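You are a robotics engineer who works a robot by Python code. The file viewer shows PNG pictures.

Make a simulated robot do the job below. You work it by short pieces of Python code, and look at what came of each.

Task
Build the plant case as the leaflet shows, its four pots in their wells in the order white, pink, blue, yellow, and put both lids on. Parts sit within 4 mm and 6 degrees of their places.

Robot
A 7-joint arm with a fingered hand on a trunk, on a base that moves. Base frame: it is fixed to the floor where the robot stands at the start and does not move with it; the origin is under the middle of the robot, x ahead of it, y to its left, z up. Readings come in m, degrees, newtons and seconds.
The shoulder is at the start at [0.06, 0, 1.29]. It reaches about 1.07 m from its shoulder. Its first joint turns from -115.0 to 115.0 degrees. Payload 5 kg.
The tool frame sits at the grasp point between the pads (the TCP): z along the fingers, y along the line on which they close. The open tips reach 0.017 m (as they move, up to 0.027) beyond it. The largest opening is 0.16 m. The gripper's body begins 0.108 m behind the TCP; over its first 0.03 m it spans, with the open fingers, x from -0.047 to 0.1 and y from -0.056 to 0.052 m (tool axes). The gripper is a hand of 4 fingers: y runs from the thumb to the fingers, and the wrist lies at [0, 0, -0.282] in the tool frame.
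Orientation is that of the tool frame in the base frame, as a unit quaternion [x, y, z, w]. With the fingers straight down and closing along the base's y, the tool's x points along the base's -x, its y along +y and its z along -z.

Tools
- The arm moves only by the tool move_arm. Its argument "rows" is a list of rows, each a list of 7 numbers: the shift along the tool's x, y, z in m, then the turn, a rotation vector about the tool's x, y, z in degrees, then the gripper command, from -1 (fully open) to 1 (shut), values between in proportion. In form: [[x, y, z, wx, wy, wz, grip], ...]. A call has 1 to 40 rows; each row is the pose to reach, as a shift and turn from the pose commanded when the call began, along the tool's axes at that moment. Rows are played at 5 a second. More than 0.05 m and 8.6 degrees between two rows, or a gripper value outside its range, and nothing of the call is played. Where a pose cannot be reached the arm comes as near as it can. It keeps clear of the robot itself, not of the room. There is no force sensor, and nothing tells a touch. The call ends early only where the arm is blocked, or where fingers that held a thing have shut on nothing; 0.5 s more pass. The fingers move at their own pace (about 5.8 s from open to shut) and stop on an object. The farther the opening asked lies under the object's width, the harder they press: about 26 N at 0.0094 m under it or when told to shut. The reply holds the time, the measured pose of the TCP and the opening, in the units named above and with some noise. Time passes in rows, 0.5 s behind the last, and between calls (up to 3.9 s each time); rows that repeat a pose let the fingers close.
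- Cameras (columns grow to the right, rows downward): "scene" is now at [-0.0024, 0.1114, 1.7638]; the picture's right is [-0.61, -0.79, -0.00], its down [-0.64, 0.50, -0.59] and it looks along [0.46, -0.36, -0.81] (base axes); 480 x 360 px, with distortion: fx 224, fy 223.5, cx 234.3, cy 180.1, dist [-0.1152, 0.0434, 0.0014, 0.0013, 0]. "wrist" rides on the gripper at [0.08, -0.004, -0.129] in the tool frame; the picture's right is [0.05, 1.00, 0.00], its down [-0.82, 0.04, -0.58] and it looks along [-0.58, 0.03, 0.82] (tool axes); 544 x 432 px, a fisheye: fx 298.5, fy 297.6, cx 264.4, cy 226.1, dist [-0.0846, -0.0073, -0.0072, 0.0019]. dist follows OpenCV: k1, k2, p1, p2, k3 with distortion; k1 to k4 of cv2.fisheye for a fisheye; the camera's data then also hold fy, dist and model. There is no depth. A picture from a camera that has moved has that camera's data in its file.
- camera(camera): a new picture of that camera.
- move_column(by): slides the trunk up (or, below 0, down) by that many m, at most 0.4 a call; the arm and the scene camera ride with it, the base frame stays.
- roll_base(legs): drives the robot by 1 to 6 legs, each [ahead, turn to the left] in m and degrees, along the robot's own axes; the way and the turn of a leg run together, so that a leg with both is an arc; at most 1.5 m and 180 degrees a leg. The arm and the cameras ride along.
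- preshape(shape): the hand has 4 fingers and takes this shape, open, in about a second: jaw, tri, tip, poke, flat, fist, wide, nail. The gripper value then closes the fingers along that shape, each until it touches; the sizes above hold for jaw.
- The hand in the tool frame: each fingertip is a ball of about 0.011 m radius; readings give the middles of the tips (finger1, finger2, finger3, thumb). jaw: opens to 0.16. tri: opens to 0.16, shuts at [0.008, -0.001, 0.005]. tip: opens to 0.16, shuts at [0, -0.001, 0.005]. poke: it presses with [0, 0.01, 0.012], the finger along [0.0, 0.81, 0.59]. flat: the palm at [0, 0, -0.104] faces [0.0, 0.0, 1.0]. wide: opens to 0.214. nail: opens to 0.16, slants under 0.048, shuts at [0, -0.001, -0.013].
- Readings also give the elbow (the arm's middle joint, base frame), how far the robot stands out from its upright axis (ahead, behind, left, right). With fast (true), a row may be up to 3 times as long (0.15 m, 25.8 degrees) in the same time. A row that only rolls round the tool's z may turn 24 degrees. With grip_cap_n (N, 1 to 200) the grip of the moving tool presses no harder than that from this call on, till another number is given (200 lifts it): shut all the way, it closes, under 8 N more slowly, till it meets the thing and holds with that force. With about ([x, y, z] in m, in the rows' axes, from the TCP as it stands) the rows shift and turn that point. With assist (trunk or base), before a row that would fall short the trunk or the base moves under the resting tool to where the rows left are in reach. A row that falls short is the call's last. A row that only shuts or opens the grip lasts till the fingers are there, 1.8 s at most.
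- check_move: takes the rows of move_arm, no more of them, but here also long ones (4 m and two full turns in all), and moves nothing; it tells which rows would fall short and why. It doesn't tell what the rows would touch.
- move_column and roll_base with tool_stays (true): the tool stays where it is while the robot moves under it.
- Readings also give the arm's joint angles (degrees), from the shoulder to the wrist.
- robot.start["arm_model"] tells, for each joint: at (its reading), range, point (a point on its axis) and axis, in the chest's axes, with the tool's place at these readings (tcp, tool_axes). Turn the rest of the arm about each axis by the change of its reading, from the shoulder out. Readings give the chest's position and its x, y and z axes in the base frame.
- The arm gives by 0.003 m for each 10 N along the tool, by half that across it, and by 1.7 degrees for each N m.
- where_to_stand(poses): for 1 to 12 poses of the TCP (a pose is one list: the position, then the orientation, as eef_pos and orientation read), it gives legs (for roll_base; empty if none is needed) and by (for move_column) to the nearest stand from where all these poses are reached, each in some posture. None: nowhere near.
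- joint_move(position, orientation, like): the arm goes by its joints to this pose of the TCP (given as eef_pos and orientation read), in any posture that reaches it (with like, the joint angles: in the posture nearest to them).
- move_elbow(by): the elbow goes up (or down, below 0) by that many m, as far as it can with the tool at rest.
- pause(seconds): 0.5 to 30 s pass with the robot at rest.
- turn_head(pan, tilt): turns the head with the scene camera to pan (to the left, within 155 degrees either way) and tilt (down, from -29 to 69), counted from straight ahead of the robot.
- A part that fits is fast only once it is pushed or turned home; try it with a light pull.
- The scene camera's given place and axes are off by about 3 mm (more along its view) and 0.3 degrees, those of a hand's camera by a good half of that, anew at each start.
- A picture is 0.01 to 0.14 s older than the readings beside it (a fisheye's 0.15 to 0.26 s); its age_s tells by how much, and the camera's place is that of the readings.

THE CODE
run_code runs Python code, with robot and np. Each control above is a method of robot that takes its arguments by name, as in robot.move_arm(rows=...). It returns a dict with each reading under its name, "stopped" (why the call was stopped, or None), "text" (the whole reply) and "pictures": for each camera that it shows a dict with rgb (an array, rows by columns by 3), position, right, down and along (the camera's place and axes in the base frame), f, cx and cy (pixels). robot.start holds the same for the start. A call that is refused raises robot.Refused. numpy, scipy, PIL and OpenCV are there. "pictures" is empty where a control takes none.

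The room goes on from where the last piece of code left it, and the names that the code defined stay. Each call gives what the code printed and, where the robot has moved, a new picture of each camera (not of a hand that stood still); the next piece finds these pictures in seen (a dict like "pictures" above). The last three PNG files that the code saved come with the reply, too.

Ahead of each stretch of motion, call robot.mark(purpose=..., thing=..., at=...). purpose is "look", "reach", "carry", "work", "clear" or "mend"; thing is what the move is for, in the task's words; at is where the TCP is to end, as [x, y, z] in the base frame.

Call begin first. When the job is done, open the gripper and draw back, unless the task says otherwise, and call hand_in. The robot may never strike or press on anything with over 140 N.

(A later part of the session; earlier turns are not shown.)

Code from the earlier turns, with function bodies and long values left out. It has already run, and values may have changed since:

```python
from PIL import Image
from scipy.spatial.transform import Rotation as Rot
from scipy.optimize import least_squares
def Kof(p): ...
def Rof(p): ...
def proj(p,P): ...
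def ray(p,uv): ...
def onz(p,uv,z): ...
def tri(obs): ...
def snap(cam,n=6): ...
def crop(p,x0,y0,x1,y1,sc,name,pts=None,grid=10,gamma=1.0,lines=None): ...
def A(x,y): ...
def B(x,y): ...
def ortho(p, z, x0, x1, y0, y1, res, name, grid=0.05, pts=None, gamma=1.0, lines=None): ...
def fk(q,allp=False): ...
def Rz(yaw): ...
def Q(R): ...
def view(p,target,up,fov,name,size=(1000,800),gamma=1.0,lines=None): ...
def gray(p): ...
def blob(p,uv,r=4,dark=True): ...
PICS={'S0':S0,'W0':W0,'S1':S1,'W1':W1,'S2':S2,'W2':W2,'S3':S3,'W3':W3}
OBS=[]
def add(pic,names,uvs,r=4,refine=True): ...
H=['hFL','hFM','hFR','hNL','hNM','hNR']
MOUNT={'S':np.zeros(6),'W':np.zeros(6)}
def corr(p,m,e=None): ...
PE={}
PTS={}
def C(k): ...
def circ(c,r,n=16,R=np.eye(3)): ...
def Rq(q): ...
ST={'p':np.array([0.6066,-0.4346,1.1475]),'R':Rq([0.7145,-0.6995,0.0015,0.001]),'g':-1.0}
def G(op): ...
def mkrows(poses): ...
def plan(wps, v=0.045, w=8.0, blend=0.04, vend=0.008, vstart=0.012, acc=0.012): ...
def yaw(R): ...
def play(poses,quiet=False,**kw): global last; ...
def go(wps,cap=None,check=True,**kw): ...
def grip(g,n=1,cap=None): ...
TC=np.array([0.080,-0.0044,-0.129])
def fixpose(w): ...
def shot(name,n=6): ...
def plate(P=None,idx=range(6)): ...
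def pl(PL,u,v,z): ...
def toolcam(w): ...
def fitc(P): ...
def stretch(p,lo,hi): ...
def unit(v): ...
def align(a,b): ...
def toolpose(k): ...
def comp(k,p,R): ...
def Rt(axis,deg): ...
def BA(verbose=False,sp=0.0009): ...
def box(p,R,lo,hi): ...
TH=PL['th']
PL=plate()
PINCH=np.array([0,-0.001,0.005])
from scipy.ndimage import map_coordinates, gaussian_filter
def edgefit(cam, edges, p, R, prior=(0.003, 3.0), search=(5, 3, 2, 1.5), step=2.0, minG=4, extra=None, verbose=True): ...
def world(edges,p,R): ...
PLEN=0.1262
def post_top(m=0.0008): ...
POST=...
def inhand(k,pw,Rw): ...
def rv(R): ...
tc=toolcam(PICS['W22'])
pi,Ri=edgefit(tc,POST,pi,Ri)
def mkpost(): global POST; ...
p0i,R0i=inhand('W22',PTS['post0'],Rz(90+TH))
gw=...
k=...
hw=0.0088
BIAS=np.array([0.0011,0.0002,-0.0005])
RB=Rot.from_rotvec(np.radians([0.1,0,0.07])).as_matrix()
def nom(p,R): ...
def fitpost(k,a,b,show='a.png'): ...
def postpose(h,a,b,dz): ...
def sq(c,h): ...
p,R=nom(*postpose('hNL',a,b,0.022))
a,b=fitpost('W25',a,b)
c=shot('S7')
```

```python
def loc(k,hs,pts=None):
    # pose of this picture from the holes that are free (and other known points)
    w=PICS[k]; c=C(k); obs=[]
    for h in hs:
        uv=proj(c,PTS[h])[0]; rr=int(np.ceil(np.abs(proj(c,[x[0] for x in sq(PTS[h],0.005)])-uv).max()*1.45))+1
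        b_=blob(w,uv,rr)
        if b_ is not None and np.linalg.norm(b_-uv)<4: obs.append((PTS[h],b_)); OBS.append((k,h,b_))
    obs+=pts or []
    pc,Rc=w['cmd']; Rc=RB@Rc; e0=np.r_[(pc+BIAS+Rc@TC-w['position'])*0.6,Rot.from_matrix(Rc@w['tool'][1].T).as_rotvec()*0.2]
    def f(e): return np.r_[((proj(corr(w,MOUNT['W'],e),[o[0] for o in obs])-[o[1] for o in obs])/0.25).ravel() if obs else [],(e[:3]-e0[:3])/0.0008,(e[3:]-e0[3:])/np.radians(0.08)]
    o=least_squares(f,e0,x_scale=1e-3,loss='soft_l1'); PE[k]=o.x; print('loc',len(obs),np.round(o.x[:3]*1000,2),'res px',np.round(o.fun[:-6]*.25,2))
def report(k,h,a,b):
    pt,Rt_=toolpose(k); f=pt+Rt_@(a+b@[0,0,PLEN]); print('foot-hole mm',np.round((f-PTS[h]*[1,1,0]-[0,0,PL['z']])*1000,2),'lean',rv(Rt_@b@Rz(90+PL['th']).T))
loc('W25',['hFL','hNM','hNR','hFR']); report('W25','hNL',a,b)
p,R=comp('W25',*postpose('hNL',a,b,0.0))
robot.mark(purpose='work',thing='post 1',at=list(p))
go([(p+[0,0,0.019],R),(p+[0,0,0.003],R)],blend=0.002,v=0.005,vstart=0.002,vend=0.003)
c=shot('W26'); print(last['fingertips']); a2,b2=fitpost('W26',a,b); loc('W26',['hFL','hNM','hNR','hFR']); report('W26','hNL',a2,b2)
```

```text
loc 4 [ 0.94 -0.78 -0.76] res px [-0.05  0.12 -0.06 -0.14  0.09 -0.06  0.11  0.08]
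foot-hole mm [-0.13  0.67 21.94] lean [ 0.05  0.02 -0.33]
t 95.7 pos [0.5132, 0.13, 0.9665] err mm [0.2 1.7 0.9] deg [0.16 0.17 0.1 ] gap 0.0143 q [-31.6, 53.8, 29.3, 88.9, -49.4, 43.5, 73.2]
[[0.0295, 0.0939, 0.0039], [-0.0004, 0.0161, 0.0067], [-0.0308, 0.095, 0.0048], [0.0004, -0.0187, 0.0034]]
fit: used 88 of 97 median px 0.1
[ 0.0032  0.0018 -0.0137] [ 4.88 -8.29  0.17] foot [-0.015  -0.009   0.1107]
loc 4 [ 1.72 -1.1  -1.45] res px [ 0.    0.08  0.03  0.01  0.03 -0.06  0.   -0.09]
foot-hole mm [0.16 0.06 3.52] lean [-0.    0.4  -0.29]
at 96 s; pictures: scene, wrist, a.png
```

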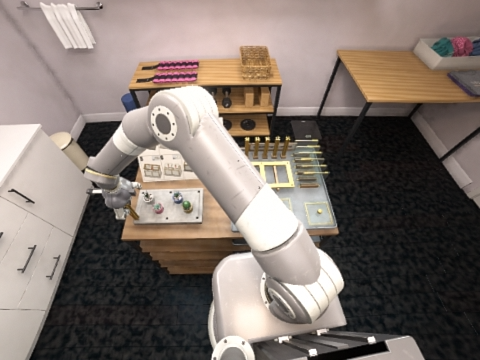

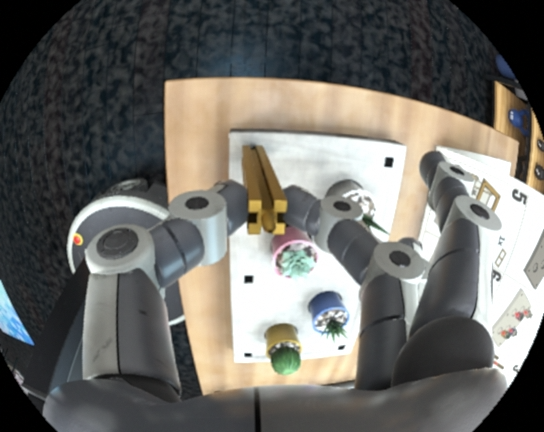

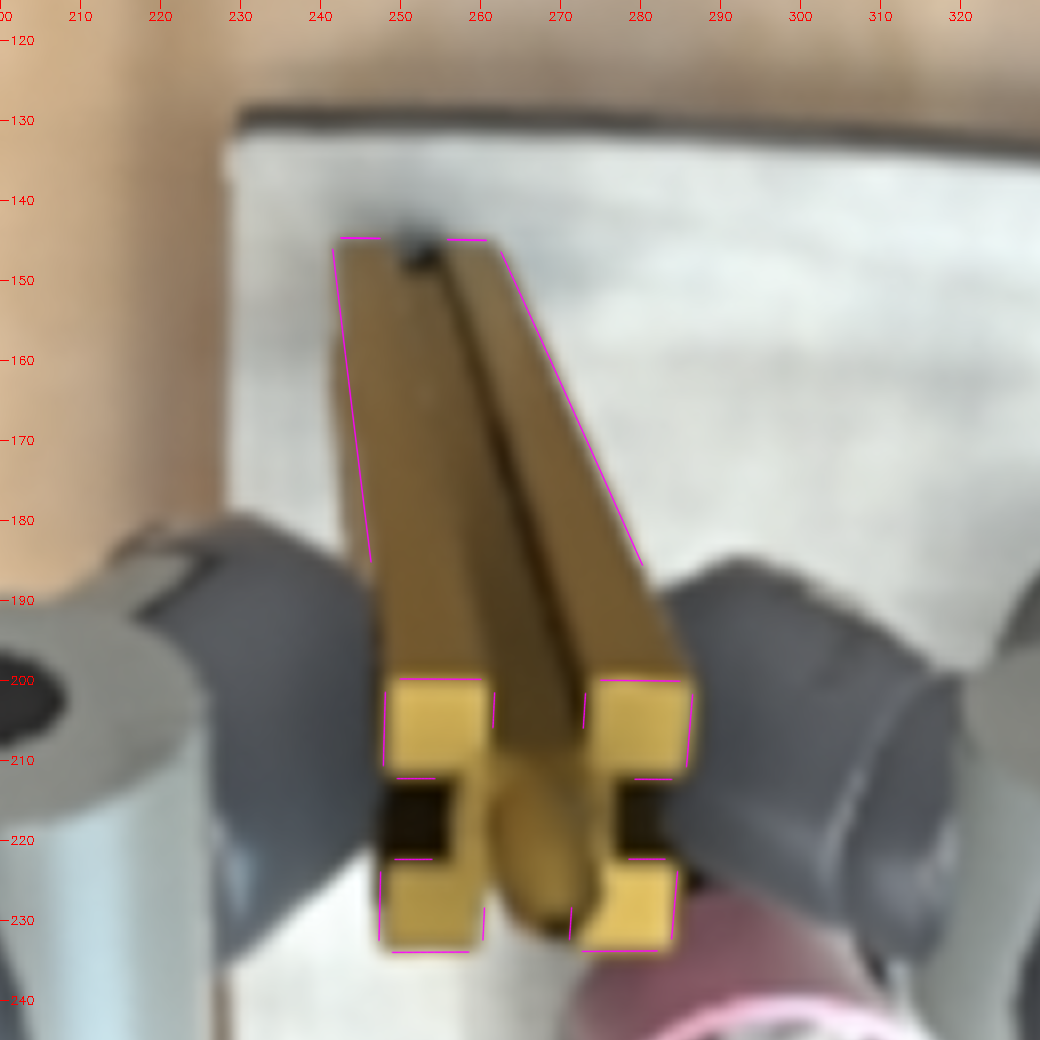

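```python
p=p+[-0.0008,0,0]
go([(p+[0,0,-0.007],R)],v=0.003,vstart=0.002,vend=0.002)
c=shot('W27'); print(last['fingertips']); a3,b3=fitpost('W27',a2,b2); loc('W27',['hFL','hNM','hNR','hFR']); report('W27','hNL',a3,b3); print((toolpose('W27')[0]-ST['p'])*1000)
```

```text
t 96.8 pos [0.5133, 0.1308, 0.9606] err mm [1.1 2.5 5. ] deg [ 0.31 -0.17  0.16] gap 0.0149 q [-31.8, 54.1, 29.0, 88.9, -49.5, 42.6, 73.6]
[[0.0295, 0.0939, 0.0039], [-0.0001, 0.0159, 0.0048], [-0.0308, 0.095, 0.0048], [0.0004, -0.0187, 0.0034]]
fit: used 87 of 97 median px 0.19
[ 0.004   0.002  -0.0156] [ 4.88 -8.78 -0.06] foot [-0.0153 -0.0087  0.1087]
loc 4 [ 1.06 -1.55 -0.89] res px [ 0.16  0.17 -0.08 -0.06 -0.13  0.03  0.16 -0.06]
foot-hole mm [ 0.02 -0.19  0.28] lean [-0.36  0.18 -0.12]
[2.154  0.7765 4.2517]
at 97 s; pictures: scene, wrist, a.png
```

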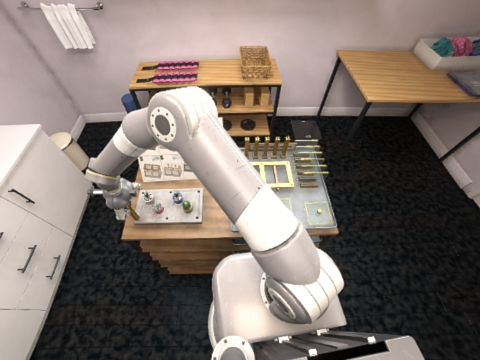

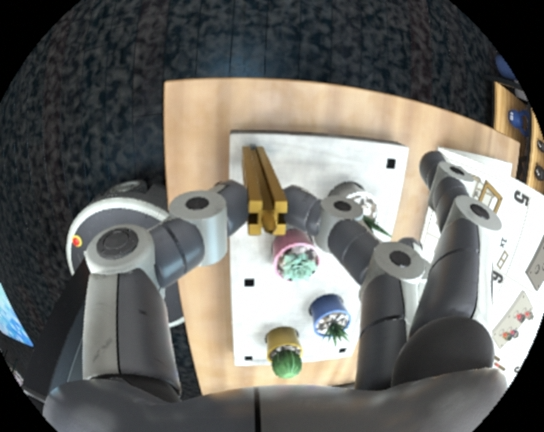

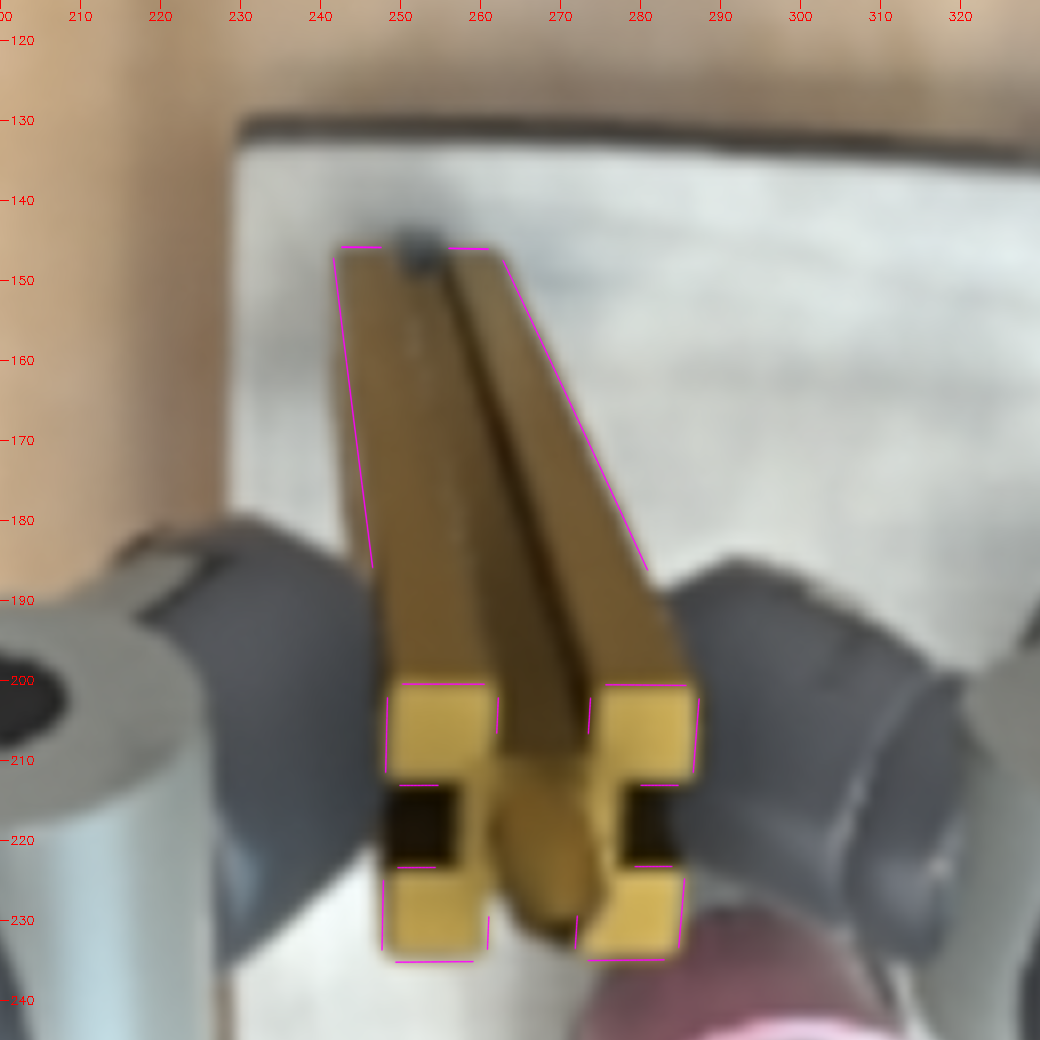

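```python
go([(p+[0,0,0.003],R)],v=0.004,vstart=0.003,vend=0.002)
c=shot('W28'); print(last['fingertips']); a3,b3=fitpost('W28',a2,b2); loc('W28',['hFL','hNM','hNR','hFR']); report('W28','hNL',a3,b3); print((toolpose('W28')[0]-ST['p'])*1000)
```

```text
t 97.8 pos [0.5135, 0.1287, 0.9632] err mm [ 1.3  0.4 -2.4] deg [0.32 0.16 0.11] gap 0.0146 q [-31.7, 53.9, 29.0, 89.0, -49.3, 43.1, 73.2]
[[0.0295, 0.0939, 0.0039], [-0.0003, 0.0153, 0.0061], [-0.0308, 0.095, 0.0048], [0.0004, -0.0187, 0.0034]]
fit: used 85 of 97 median px 0.12
[ 0.0029  0.0018 -0.0132] [ 4.8  -8.15  0.26] foot [-0.0149 -0.0087  0.1113]
loc 4 [ 0.8   0.2  -1.16] res px [-0.14  0.11  0.2  -0.21 -0.12 -0.03  0.17  0.07]
foot-hole mm [-0.15  0.22 -0.01] lean [ 0.23  0.32 -0.39]
[ 2.2205  0.5875 -3.4783]
at 98 s; pictures: scene, wrist, a.png
```

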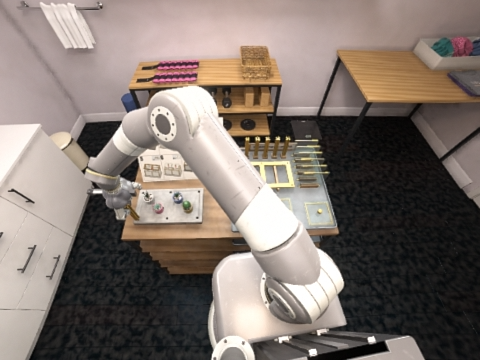

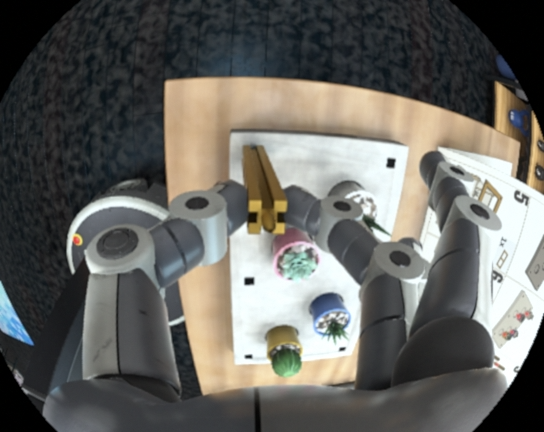

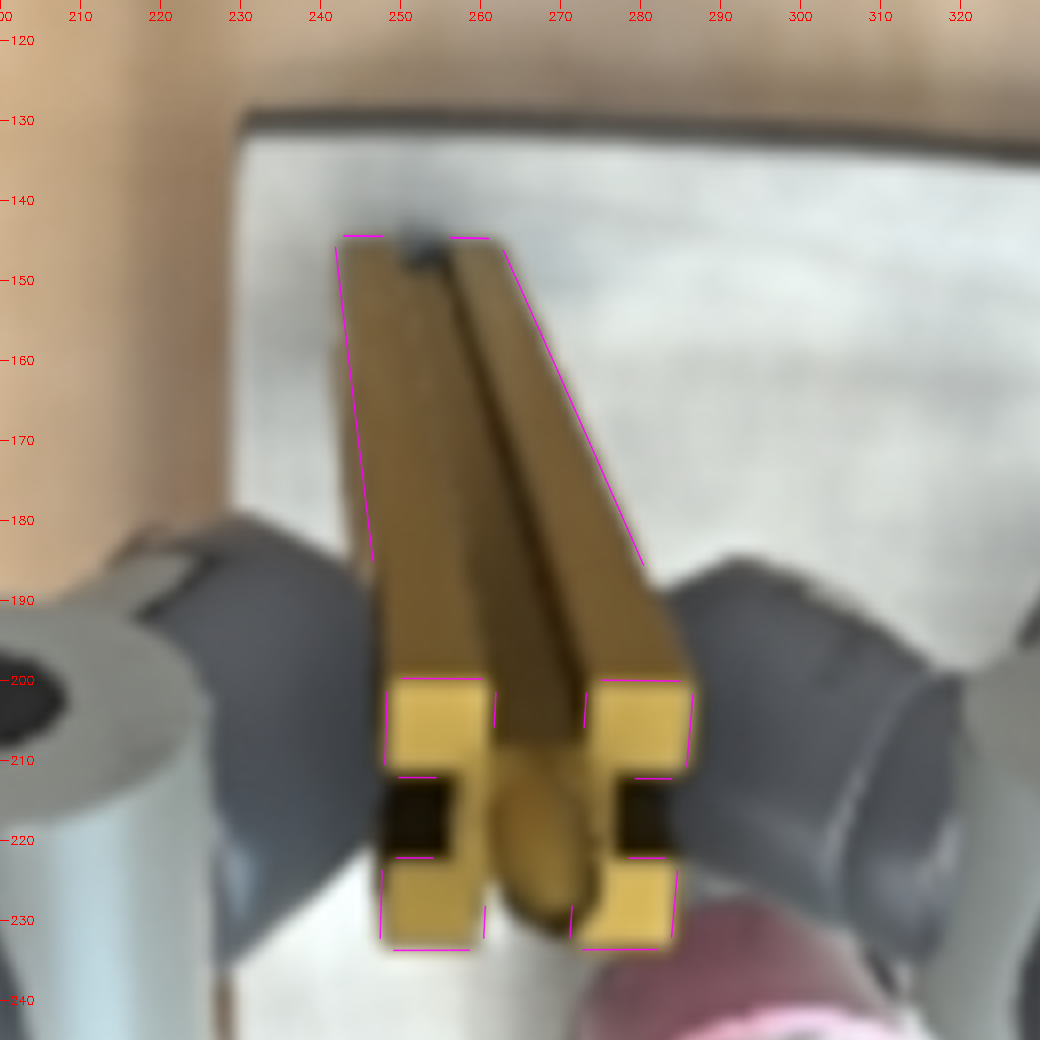

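```python
NW=[28]
def wshot(n=5):
    NW[0]+=1; k='W%d'%NW[0]; shot(k,n); return k
R1=Rz(90+TH)@Rt('y',8)@Rt('x',-3.5)
def rackpost(i): return PTS['post0']+i*0.05*np.array([np.sin(np.radians(TH)),-np.cos(np.radians(TH)),0])
def release(p,R,name,op=0.034):
    robot.mark(purpose='clear',thing=name,at=list(p+[0,0,0.06]))
    r=play([(p,R,G(op)),(p,R,G(op))]); assert r['finger_gap']>op-0.006
def locf(k,names):
    c=C(k); pts=[]
    for n in names:
        uv=proj(c,PTS[n])[0]
        if not(8<uv[0]<536 and 8<uv[1]<370): continue
        b_=blob(PICS[k],uv,6)
        if b_ is not None and np.linalg.norm(b_-uv)<4.5: pts.append((PTS[n],b_))
    loc(k,[],pts)
def reach_post(i):
    P=rackpost(i); P[2]=0.953; pg,Rg=nom(P-R1@PINCH,R1); p0=ST['p']
    robot.mark(purpose='reach',thing='post %d'%(i+1),at=list(pg))
    go([(p0*[1,1,0]+[0,0,1.035],ST['R']),([0.60,-0.345,1.035],None),(pg*[1,1,0]+[0,0,1.03],Rg),(pg,Rg,G(0.029))],blend=[0.022,0.1,0.03],vend=0.005)
    k=wshot(); tc=toolcam(PICS[k]); a=R1.T@(rackpost(i)-P)+PINCH; b=R1.T@Rz(90+TH)
    a,b=edgefit(tc,POST,a,b,prior=([0.003,0.003,0.0006],1.0)); off=a+b@[0,0,0.0152]-PINCH; print('post - pinch mm',np.round(off*1000,1),rv(b))
    crop(tc,200,115,330,245,6,'a.png',lines=world(POST,a,b)); return a,b,off
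release(p,R,'post 1')
k=wshot(); loc(k,['hFL','hNM','hNR','hFR']); aa,bb=edgefit(toolcam(PICS[k]),POST,a2,b2); report(k,'hNL',aa,bb)
a,b,off=reach_post(1)
```

```text
t 98.7 pos [0.5138, 0.1285, 0.9615] err mm [ 1.6  0.2 -1.1] deg [0.32 0.16 0.11] gap 0.0273 q [-31.7, 53.9, 28.9, 89.0, -49.3, 43.0, 73.3]
Traceback (most recent call last):
  File "code39", line 25, in <module>
    release(p,R,'post 1')
    ~~~~~~~^^^^^^^^^^^^^^
  File "code39", line 9, in release
    r=play([(p,R,G(op)),(p,R,G(op))]); assert r['finger_gap']>op-0.006
                                              ^^^^^^^^^^^^^^^^^^^^^^^^
AssertionError
at 99 s; pictures: scene, wrist
```

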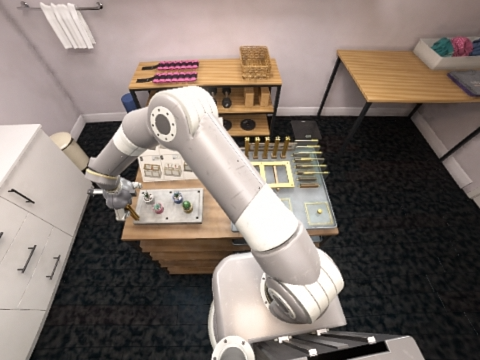

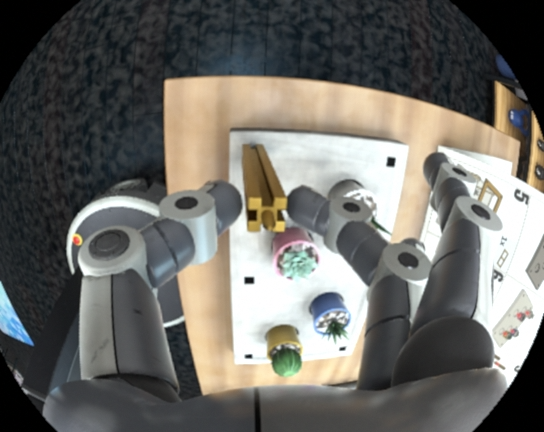

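```python
def release(p,R,name,op=0.034,need=0.024):
    robot.mark(purpose='clear',thing=name,at=list(p+[0,0,0.06]))
    r=play([(p,R,G(op)),(p,R,G(op))]); assert r['finger_gap']>need
k=wshot(); loc(k,['hFL','hNM','hNR','hFR']); aa,bb=edgefit(toolcam(PICS[k]),POST,a2,b2); report(k,'hNL',aa,bb)
a,b,off=reach_post(1)
```

```text
loc 4 [ 0.6  -0.64  0.04] res px [-0.01  0.14  0.09  0.02 -0.18 -0.05  0.14 -0.13]
fit: used 85 of 97 median px 0.13
foot-hole mm [-0.22  0.42  1.28] lean [-0.16  0.23 -0.21]
t 103.5 pos [0.8234, -0.4092, 0.9573] err mm [ 0.9  1.  -1.2] deg [-0.11 -0.19 -0.1 ] gap 0.0282 q [23.8, 64.6, 33.7, 69.3, -44.9, 59.0, 0.8]
fit: used 95 of 95 median px 0.13
post - pinch mm [-0.4 -1.1 -0.7] [ 3.76 -8.12 -0.  ]
at 103 s; pictures: scene, wrist, a.png
```

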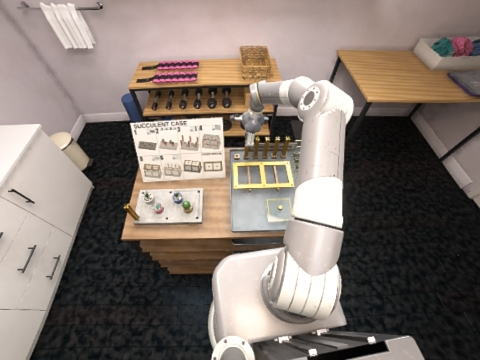

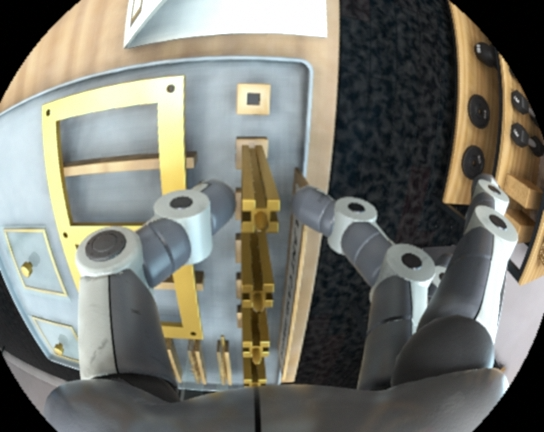

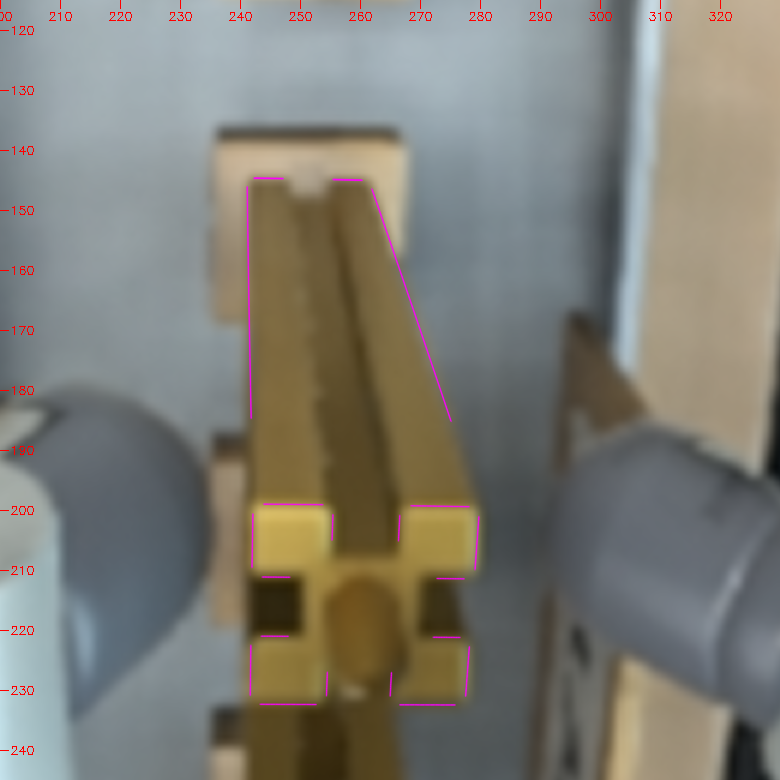

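```python
def carry_post(i,h,free):
    grip(1,1,cap=22); p0=ST['p'].copy(); R0=ST['R'].copy()
    k=wshot(); a,b=fitpost(k,[0.003,0.0012,-0.0133],Rot.from_rotvec(np.radians([4.8,-8.2,0])).as_matrix(),None)
    p,R=nom(*postpose(h,a,b,0.022)); zc=1.085 if h=='hFL' else 1.07
    robot.mark(purpose='carry',thing='post %d'%(i+1),at=list(p-[0,0,0.022]))
    go([(p0+[0,0,0.045],R0),([0.66,-0.35,zc],R),([p[0],p[1]-0.01,zc],R),(p,R)],blend=[0.022,0.08,0.05],vstart=0.004,vend=0.004,acc=0.008)
    k=wshot(); print(last['fingertips']); a,b=fitpost(k,a,b); loc(k,free); report(k,h,a,b)
    crop(C(k),60,60,500,390,2.6,'b.png',lines=sum([sq(PTS[x],0.005) for x in H],[]),grid=20)
    return k,a,b
k,a,b=carry_post(1,'hFL',['hFM','hFR'])
```

```text
t 105.0 pos [0.8236, -0.4093, 0.9571] err mm [ 1.1  0.9 -1.4] deg [-0.11 -0.19 -0.1 ] gap 0.0134 q [23.9, 64.6, 33.7, 69.4, -44.9, 59.0, 0.9]
tips [[0.0294, 0.1095, -0.003], [-0.0001, 0.0158, 0.0064], [-0.0299, 0.1089, -0.0025], [0.0001, -0.018, 0.0043]]
fit: used 88 of 97 median px 0.18
[ 0.0025  0.0017 -0.0121] [ 5.04 -7.95 -0.79] foot [-0.015  -0.0092  0.1124]
t 109.9 pos [0.6485, 0.1182, 0.9855] err mm [ 0.9  1.3 -0.2] deg [-0.16  0.2   0.31] gap 0.0134 q [-25.1, 62.8, 32.6, 67.2, -51.6, 58.5, 52.8]
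[[0.0302, 0.0951, 0.0048], [-0.0001, 0.0158, 0.0064], [-0.0299, 0.0943, 0.0039], [0.0001, -0.018, 0.0043]]
fit: used 94 of 97 median px 0.14
[ 0.0023  0.0017 -0.0121] [ 5.   -7.9   0.01] foot [-0.015  -0.0093  0.1124]
loc 2 [ 0.34 -0.83 -0.31] res px [ 0.05  0.02 -0.03 -0.08]
foot-hole mm [-0.04  0.01 21.82] lean [-0.1   0.11 -0.59]
at 110 s; pictures: scene, wrist, a.png, b.png
```

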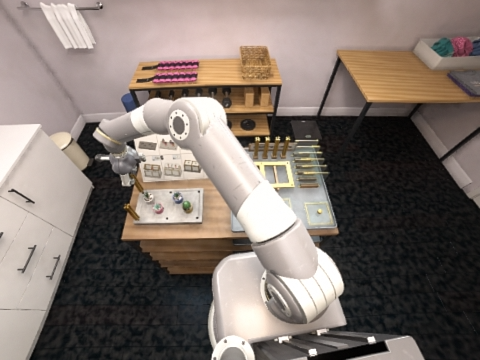

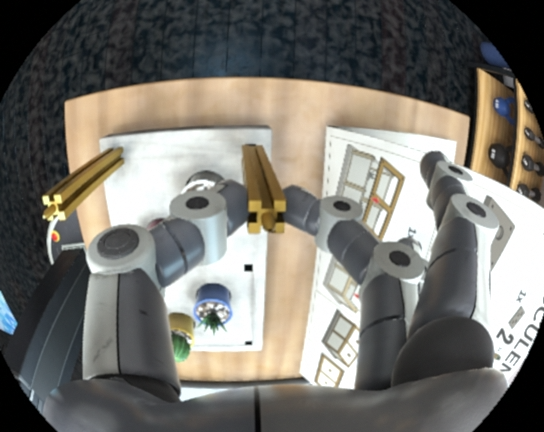

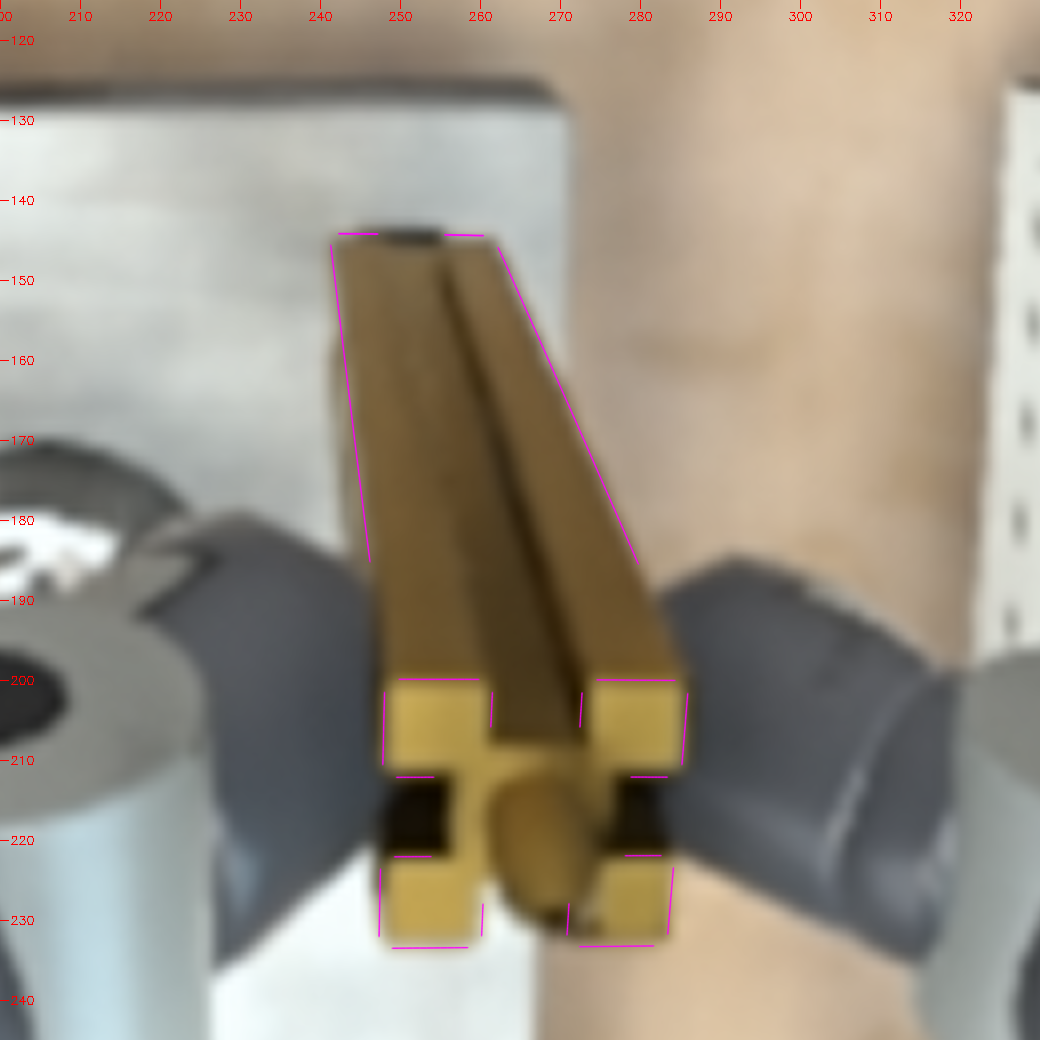

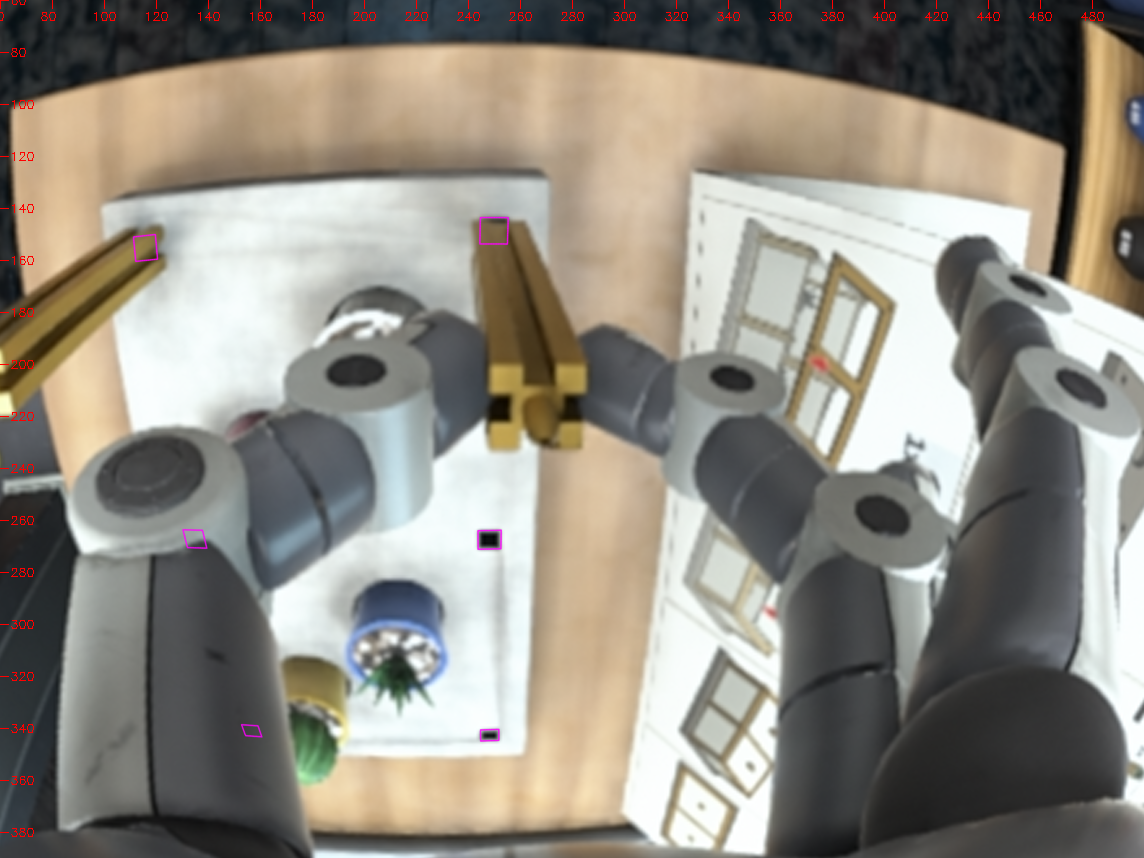

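```python
def seat_post(i,h,free,k,a,b,pts=None):
    p,R=comp(k,*postpose(h,a,b,0.0))
    robot.mark(purpose='work',thing='post %d'%(i+1),at=list(p))
    go([(p+[0,0,0.019],R),(p+[0,0,-0.007],R)],blend=0.002,v=0.005,vstart=0.002,vend=0.002)
    k=wshot(); a2,b2=fitpost(k,a+b@[0,0,-0.002],b,None); loc(k,free); report(k,h,a2,b2); d1=(toolpose(k)[0]-ST['p'])[2]; print('press give mm',d1*1000); i1=crop(PICS[k],215,115,310,245,6,None)
    assert d1<0.0075
    go([(p+[0,0,0.003],R)],v=0.005,vstart=0.004,vend=0.002)
    k=wshot(); a2,b2=fitpost(k,a,b,None); loc(k,free); report(k,h,a2,b2); d2=(toolpose(k)[0]-ST['p'])[2]; print('pull give mm',d2*1000)
    Image.fromarray(np.hstack([i1,crop(PICS[k],215,115,310,245,6,None)])).save('c.png')
    pt,Rt_=toolpose(k); return p,R,(pt+Rt_@(a2+b2@[0,0,PLEN]))[2]-PL['z']
p,R,gap=seat_post(1,'hFL',['hFM','hFR'],k,a,b); print(gap)
if gap<0.0012:
    release(p,R,'post 2'); a,b,off=reach_post(2)
```

```text
t 111.4 pos [0.6482, 0.1181, 0.9634] err mm [0.8 1.4 6.5] deg [ 0.28 -0.15  0.12] gap 0.0143 q [-25.4, 64.7, 31.9, 67.3, -51.6, 55.5, 53.9]
fit: used 98 of 99 median px 0.2
[ 0.0032  0.0019 -0.0139] [ 5.44 -8.52  0.53] foot [-0.0154 -0.0101  0.1103]
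loc 2 [ 0.79 -1.17 -2.68] res px [-0.01 -0.02  0.07  0.18]
foot-hole mm [-0.3  -0.95 -0.42] lean [-0.39  0.26 -0.69]
press give mm 3.9519760840408535
t 112.2 pos [0.6491, 0.1188, 0.9647] err mm [ 1.7  2.1 -2.2] deg [-0.12 -0.05  0.11] gap 0.0137 q [-25.4, 64.4, 31.8, 67.4, -51.4, 55.9, 53.6]
fit: used 95 of 97 median px 0.17
[ 0.0025  0.0019 -0.0126] [ 5.4  -8.16  0.12] foot [-0.0153 -0.0099  0.1118]
loc 2 [-0.07 -0.98 -0.35] res px [-0.06  0.07  0.1  -0.32]
foot-hole mm [-0.12  0.8   1.46] lean [-0.05  0.29 -0.24]
pull give mm -2.7135360741769032
0.0014554519347650396
at 112 s; pictures: scene, wrist, c.png
```

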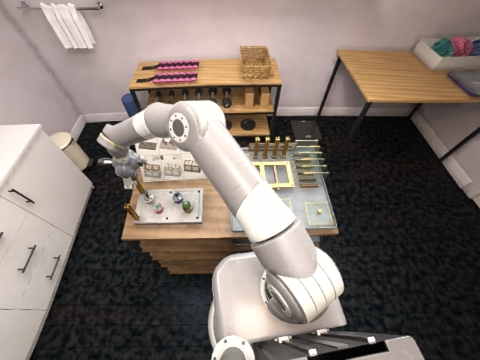

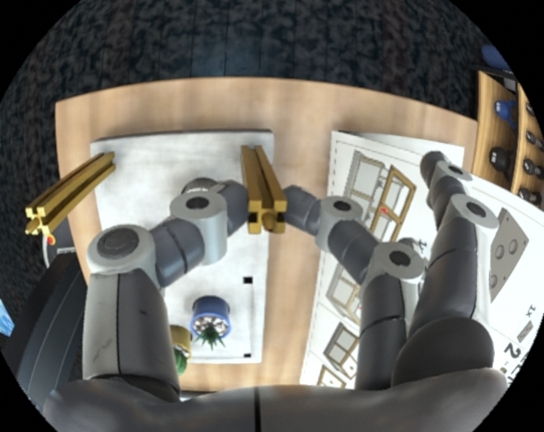

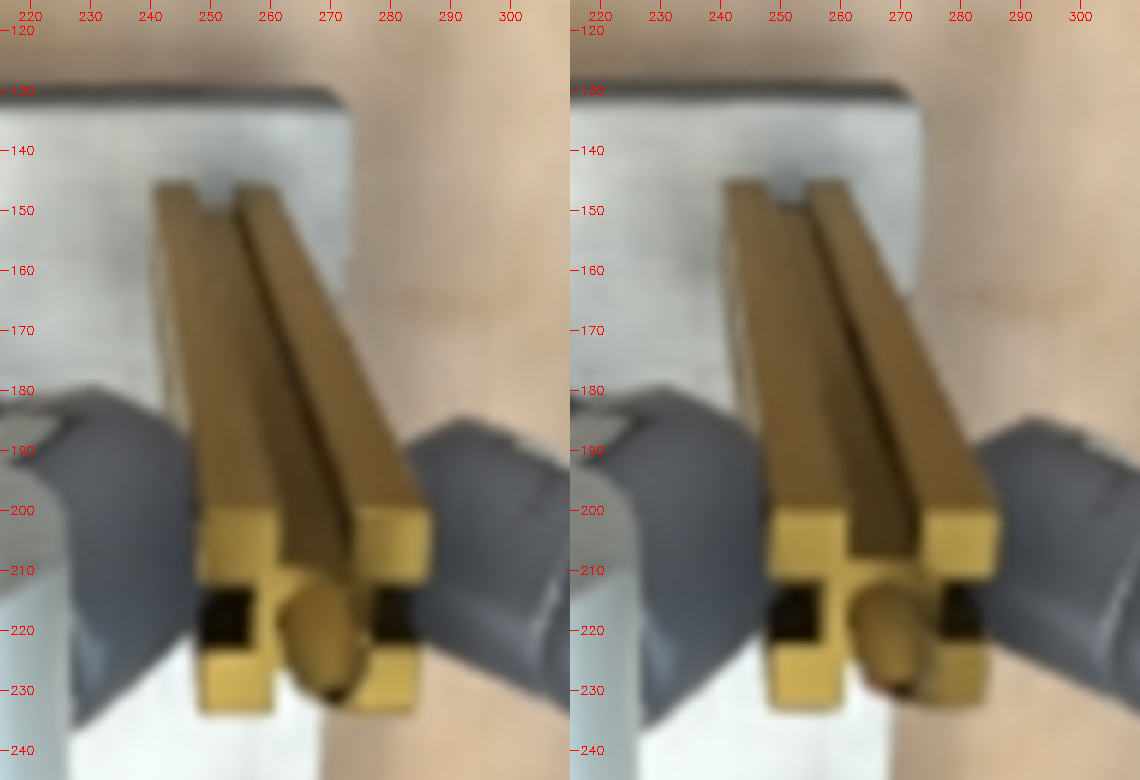

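```python
def edgepts(cam,S,D,rad,score):
    im=cam['rgb'].astype(np.float32); u=proj(cam,S); d=proj(cam,S+1e-4*D)-u; d/=np.linalg.norm(d,axis=1)[:,None]; nrm=np.c_[-d[:,1],d[:,0]]
    ts=np.arange(-rad,rad+.01,0.1)
    def samp(o):
        q=u[:,None]+nrm[:,None]*(ts+o)[None,:,None]
        return np.stack([map_coordinates(im[...,ch],[q[...,1],q[...,0]],order=1,mode='nearest') for ch in range(3)],-1)
    g=score((samp(0.9)+samp(0.4))/2,(samp(-0.9)+samp(-0.4))/2,samp(2.5),samp(-2.5)); k=g.argmax(1); gm=g[np.arange(len(k)),k]
    w=np.clip(g-0.6*gm[:,None],0,None)*(np.abs(ts[None]-ts[k][:,None])<1.6); t=(w*ts).sum(1)/np.maximum(w.sum(1),1e-9)
    ok=(k>2)&(k<len(ts)-3)&(u[:,0]>20)&(u[:,0]<520)&(u[:,1]>4)&(u[:,1]<375)&(np.hypot(u[:,0]-264,u[:,1]-226)<265)
    return u+nrm*t[:,None],nrm,gm*ok
PD=np.array([0.0855,0.153])
def plate_samples(pd):
    cs=[pl(PL,s_*pd[0],t*pd[1],PL['z']) for s_,t in[(1,1),(1,-1),(-1,-1),(-1,1)]]; S=[];D=[]
    for i in range(4):
        a_,b_=cs[i],cs[(i+1)%4]; n=50 if i%2==0 else 30
        for t in np.linspace(0.02,0.98,n): S.append(a_+t*(b_-a_)); D.append(unit(b_-a_))
    return np.array(S),np.array(D)
def pscore(i1,o1,i2,o2): return (i1[...,2]-o1[...,2])*(i2[...,2]>150)*(np.abs(i2[...,0]-i2[...,2])<25)*(o2[...,0]>o2[...,2]+4)
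def loc(k,hs,pts=None,usep=True,fitd=False):
    global PD
    w=PICS[k]; c=C(k); obs=[]
    for h in hs:
        uv=proj(c,PTS[h])[0]; rr=int(np.ceil(np.abs(proj(c,[x[0] for x in sq(PTS[h],0.005)])-uv).max()*1.45))+1
        b_=blob(w,uv,rr)
        if b_ is not None and np.linalg.norm(b_-uv)<4: obs.append((PTS[h],b_))
    obs+=pts or []
    e0=np.zeros(6); e=np.r_[PE.get(k,e0),PD]
    for rad in(4,2.5):
        S,D=plate_samples(e[6:]); tg,nrm,gm=edgepts(corr(w,MOUNT['W'],e[:6]),S,D,rad,pscore); ok=(gm>12)&usep
        def f(e):
            cc=corr(w,MOUNT['W'],e[:6]); S_=plate_samples(e[6:])[0] if fitd else S
            return np.r_[((proj(cc,[o[0] for o in obs])-[o[1] for o in obs])/0.15).ravel() if obs else [],(((proj(cc,S_)-tg)*nrm).sum(1))[ok]/0.6,e[:3]/0.0012,e[3:6]/np.radians(0.1),(e[6:]-PD)/(0.002 if fitd else 1e-5)]
        o=least_squares(f,e,x_scale=1e-3,loss='soft_l1'); e=o.x
    PE[k]=e[:6]; n=2*len(obs); print('loc',len(obs),ok.sum(),np.round(e[:3]*1000,2),'res px',np.round(o.fun[:n]*.15,2),np.round(np.median(np.abs(o.fun[n:-8]))*.6,2) if ok.any() else '',e[6:] if fitd else ''); return e[6:]
ds=[loc(kk,['hFL','hNM','hNR','hFR'],fitd=True) for kk in['W25','W26','W27','W28']]; PD=np.mean(ds,0)
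for kk in['W%d'%NW[0],'W%d'%(NW[0]-1)]:
    loc(kk,['hFM','hFR']); report(kk,'hFL',*fitpost(kk,a,b,None))
release(p,R,'post 2'); a,b,off=reach_post(2)
```

```text
loc 4 126 [ 0.76 -0.93 -0.8 ] res px [-0.06  0.04 -0.08 -0.17  0.06 -0.03  0.1   0.07] 0.12 [0.0873 0.155 ]
loc 4 123 [ 1.82 -1.42 -1.27] res px [ 0.01  0.03  0.04 -0.03  0.02 -0.01  0.03  0.  ] 0.09 [0.087  0.1548]
loc 4 119 [ 0.89 -1.95 -0.27] res px [ 0.01  0.09 -0.03 -0.22 -0.12  0.    0.15 -0.07] 0.09 [0.087  0.1548]
loc 4 121 [ 0.86  0.09 -1.4 ] res px [-0.07  0.01  0.12 -0.25 -0.21 -0.03  0.13  0.08] 0.08 [0.087  0.1549]
loc 2 97 [-0.25 -1.99 -1.29] res px [ 0.09 -0.01  0.1  -0.11] 0.11 
fit: used 95 of 97 median px 0.17
[ 0.0025  0.0019 -0.0126] [ 5.4  -8.16  0.12] foot [-0.0153 -0.0099  0.1118]
foot-hole mm [-0.45 -0.08  0.48] lean [-0.03  0.34 -0.17]
loc 2 97 [ 0.4  -0.56 -0.5 ] res px [ 0.19 -0.06  0.16 -0.02] 0.1 
fit: used 96 of 97 median px 0.19
[ 0.0032  0.0019 -0.0138] [ 5.45 -8.5   0.49] foot [-0.0154 -0.0101  0.1104]
foot-hole mm [-0.61  0.31  1.46] lean [-0.23  0.26 -0.6 ]
t 113.1 pos [0.6483, 0.1171, 0.9632] err mm [ 0.9  0.4 -0.7] deg [-0.05 -0.14  0.1 ] gap 0.0254 q [-25.4, 64.4, 31.7, 67.7, -51.4, 55.5, 53.8]
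t 117.8 pos [0.818, -0.4603, 0.9566] err mm [-0.1 -0.3 -1.9] deg [-0.12 -0.04  0.16] gap 0.0273 q [29.2, 65.4, 36.1, 69.2, -47.8, 60.7, -3.0]
fit: used 95 of 95 median px 0.21
post - pinch mm [ 2.   0.2 -0.8] [ 3.78 -7.98 -0.37]
at 118 s; pictures: scene, wrist, a.png
```

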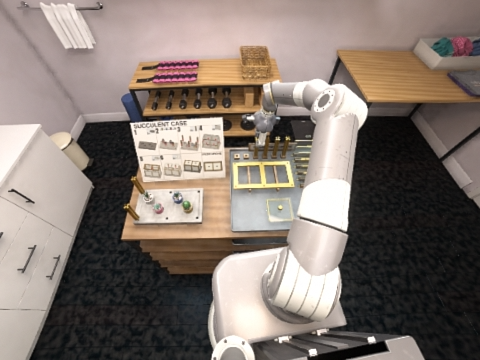

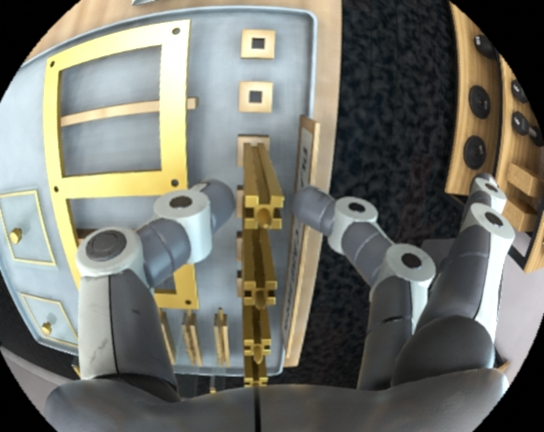

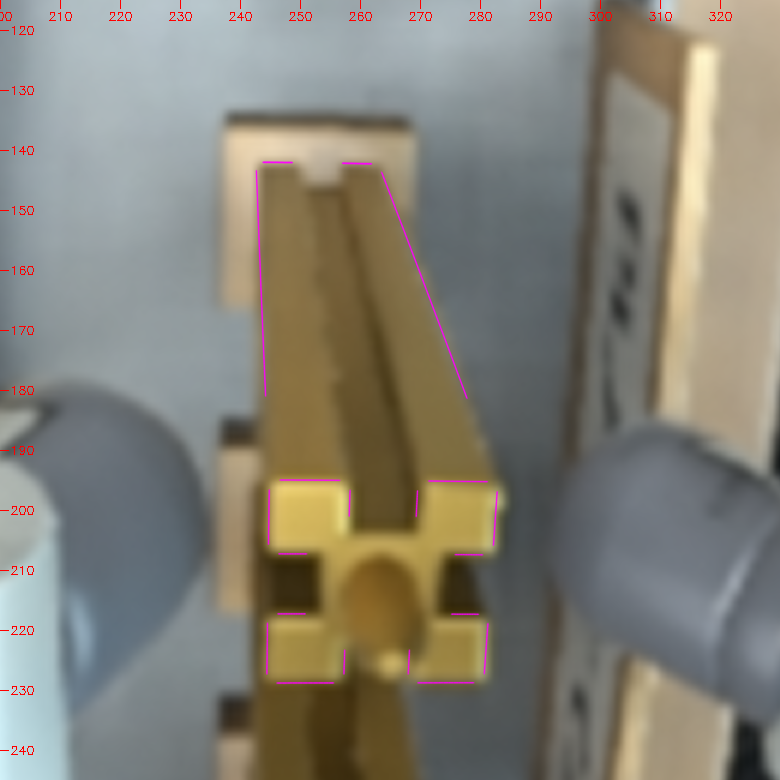

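```python
def carry_post(i,h,free,off):
    d=ST['R']@(off*[1,1,0]+[-0.0004,0,0]); d[2]=0
    if np.linalg.norm(d)>0.0009: r=play([(ST['p']+d,ST['R'],1)]*2,grip_cap_n=22); print(r['fingertips'])
    else: grip(1,1,cap=22)
    assert 0.011<last['finger_gap']<0.017
    p0=ST['p'].copy(); R0=ST['R'].copy()
    k=wshot(); a,b=fitpost(k,[0.003,0.0012,-0.0128],Rot.from_rotvec(np.radians([4.8,-8.2,0])).as_matrix(),None)
    p,R=nom(*postpose(h,a,b,0.022)); zc=1.07 if h in('hNM','hFM') else 1.05
    robot.mark(purpose='carry',thing='post %d'%(i+1),at=list(p-[0,0,0.022]))
    go([(p0+[0,0,0.05],R0),([0.64 if h[1]=='F' else 0.60,-0.35,zc],R),([p[0],p[1]-0.01,zc],R),(p,R)],blend=[0.022,0.08,0.05],vstart=0.004,vend=0.004,acc=0.008)
    k=wshot(); print(last['fingertips']); a,b=fitpost(k,a,b); loc(k,free); report(k,h,a,b)
    crop(C(k),60,20,500,390,2.4,'b.png',lines=sum([sq(PTS[x],0.005) for x in H],[]),grid=20)
    return k,a,b
k,a,b=carry_post(2,'hNM',['hFM','hNR'],off)
```

```text
t 118.7 pos [0.818, -0.4596, 0.9593] err mm [-0.4 -1.1  0.8] deg [-0.04 -0.12  0.16] gap 0.012 q [29.2, 65.3, 36.2, 69.4, -47.7, 60.6, -2.9]
[[0.0298, 0.1254, -0.0159], [0.0005, 0.0182, 0.0068], [-0.03, 0.1254, -0.0149], [0.0, -0.0197, 0.0045]]
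fit: used 92 of 97 median px 0.19
[ 0.0026  0.0014 -0.0107] [ 4.42 -8.01  0.15] foot [-0.015  -0.0083  0.1139]
t 123.4 pos [0.5015, -0.0041, 0.9872] err mm [0.4 1.4 0.1] deg [ 0.01 -0.    0.01] gap 0.0137 q [-17.2, 41.6, 32.5, 111.5, -50.4, 33.5, 75.2]
[[0.03, 0.0987, 0.003], [-0.0004, 0.0161, 0.006], [-0.0299, 0.0992, 0.0036], [-0.0002, -0.0188, 0.0041]]
fit: used 90 of 95 median px 0.17
[ 0.0027  0.0014 -0.0127] [ 4.3  -7.73  0.53] foot [-0.0142 -0.0082  0.112 ]
loc 2 121 [ 1.53 -0.11 -0.51] res px [-0.3   0.17  0.14 -0.14] 0.11 
foot-hole mm [ 0.87  1.28 24.07] lean [ 0.17 -0.14 -0.41]
at 123 s; pictures: scene, wrist, a.png, b.png
```

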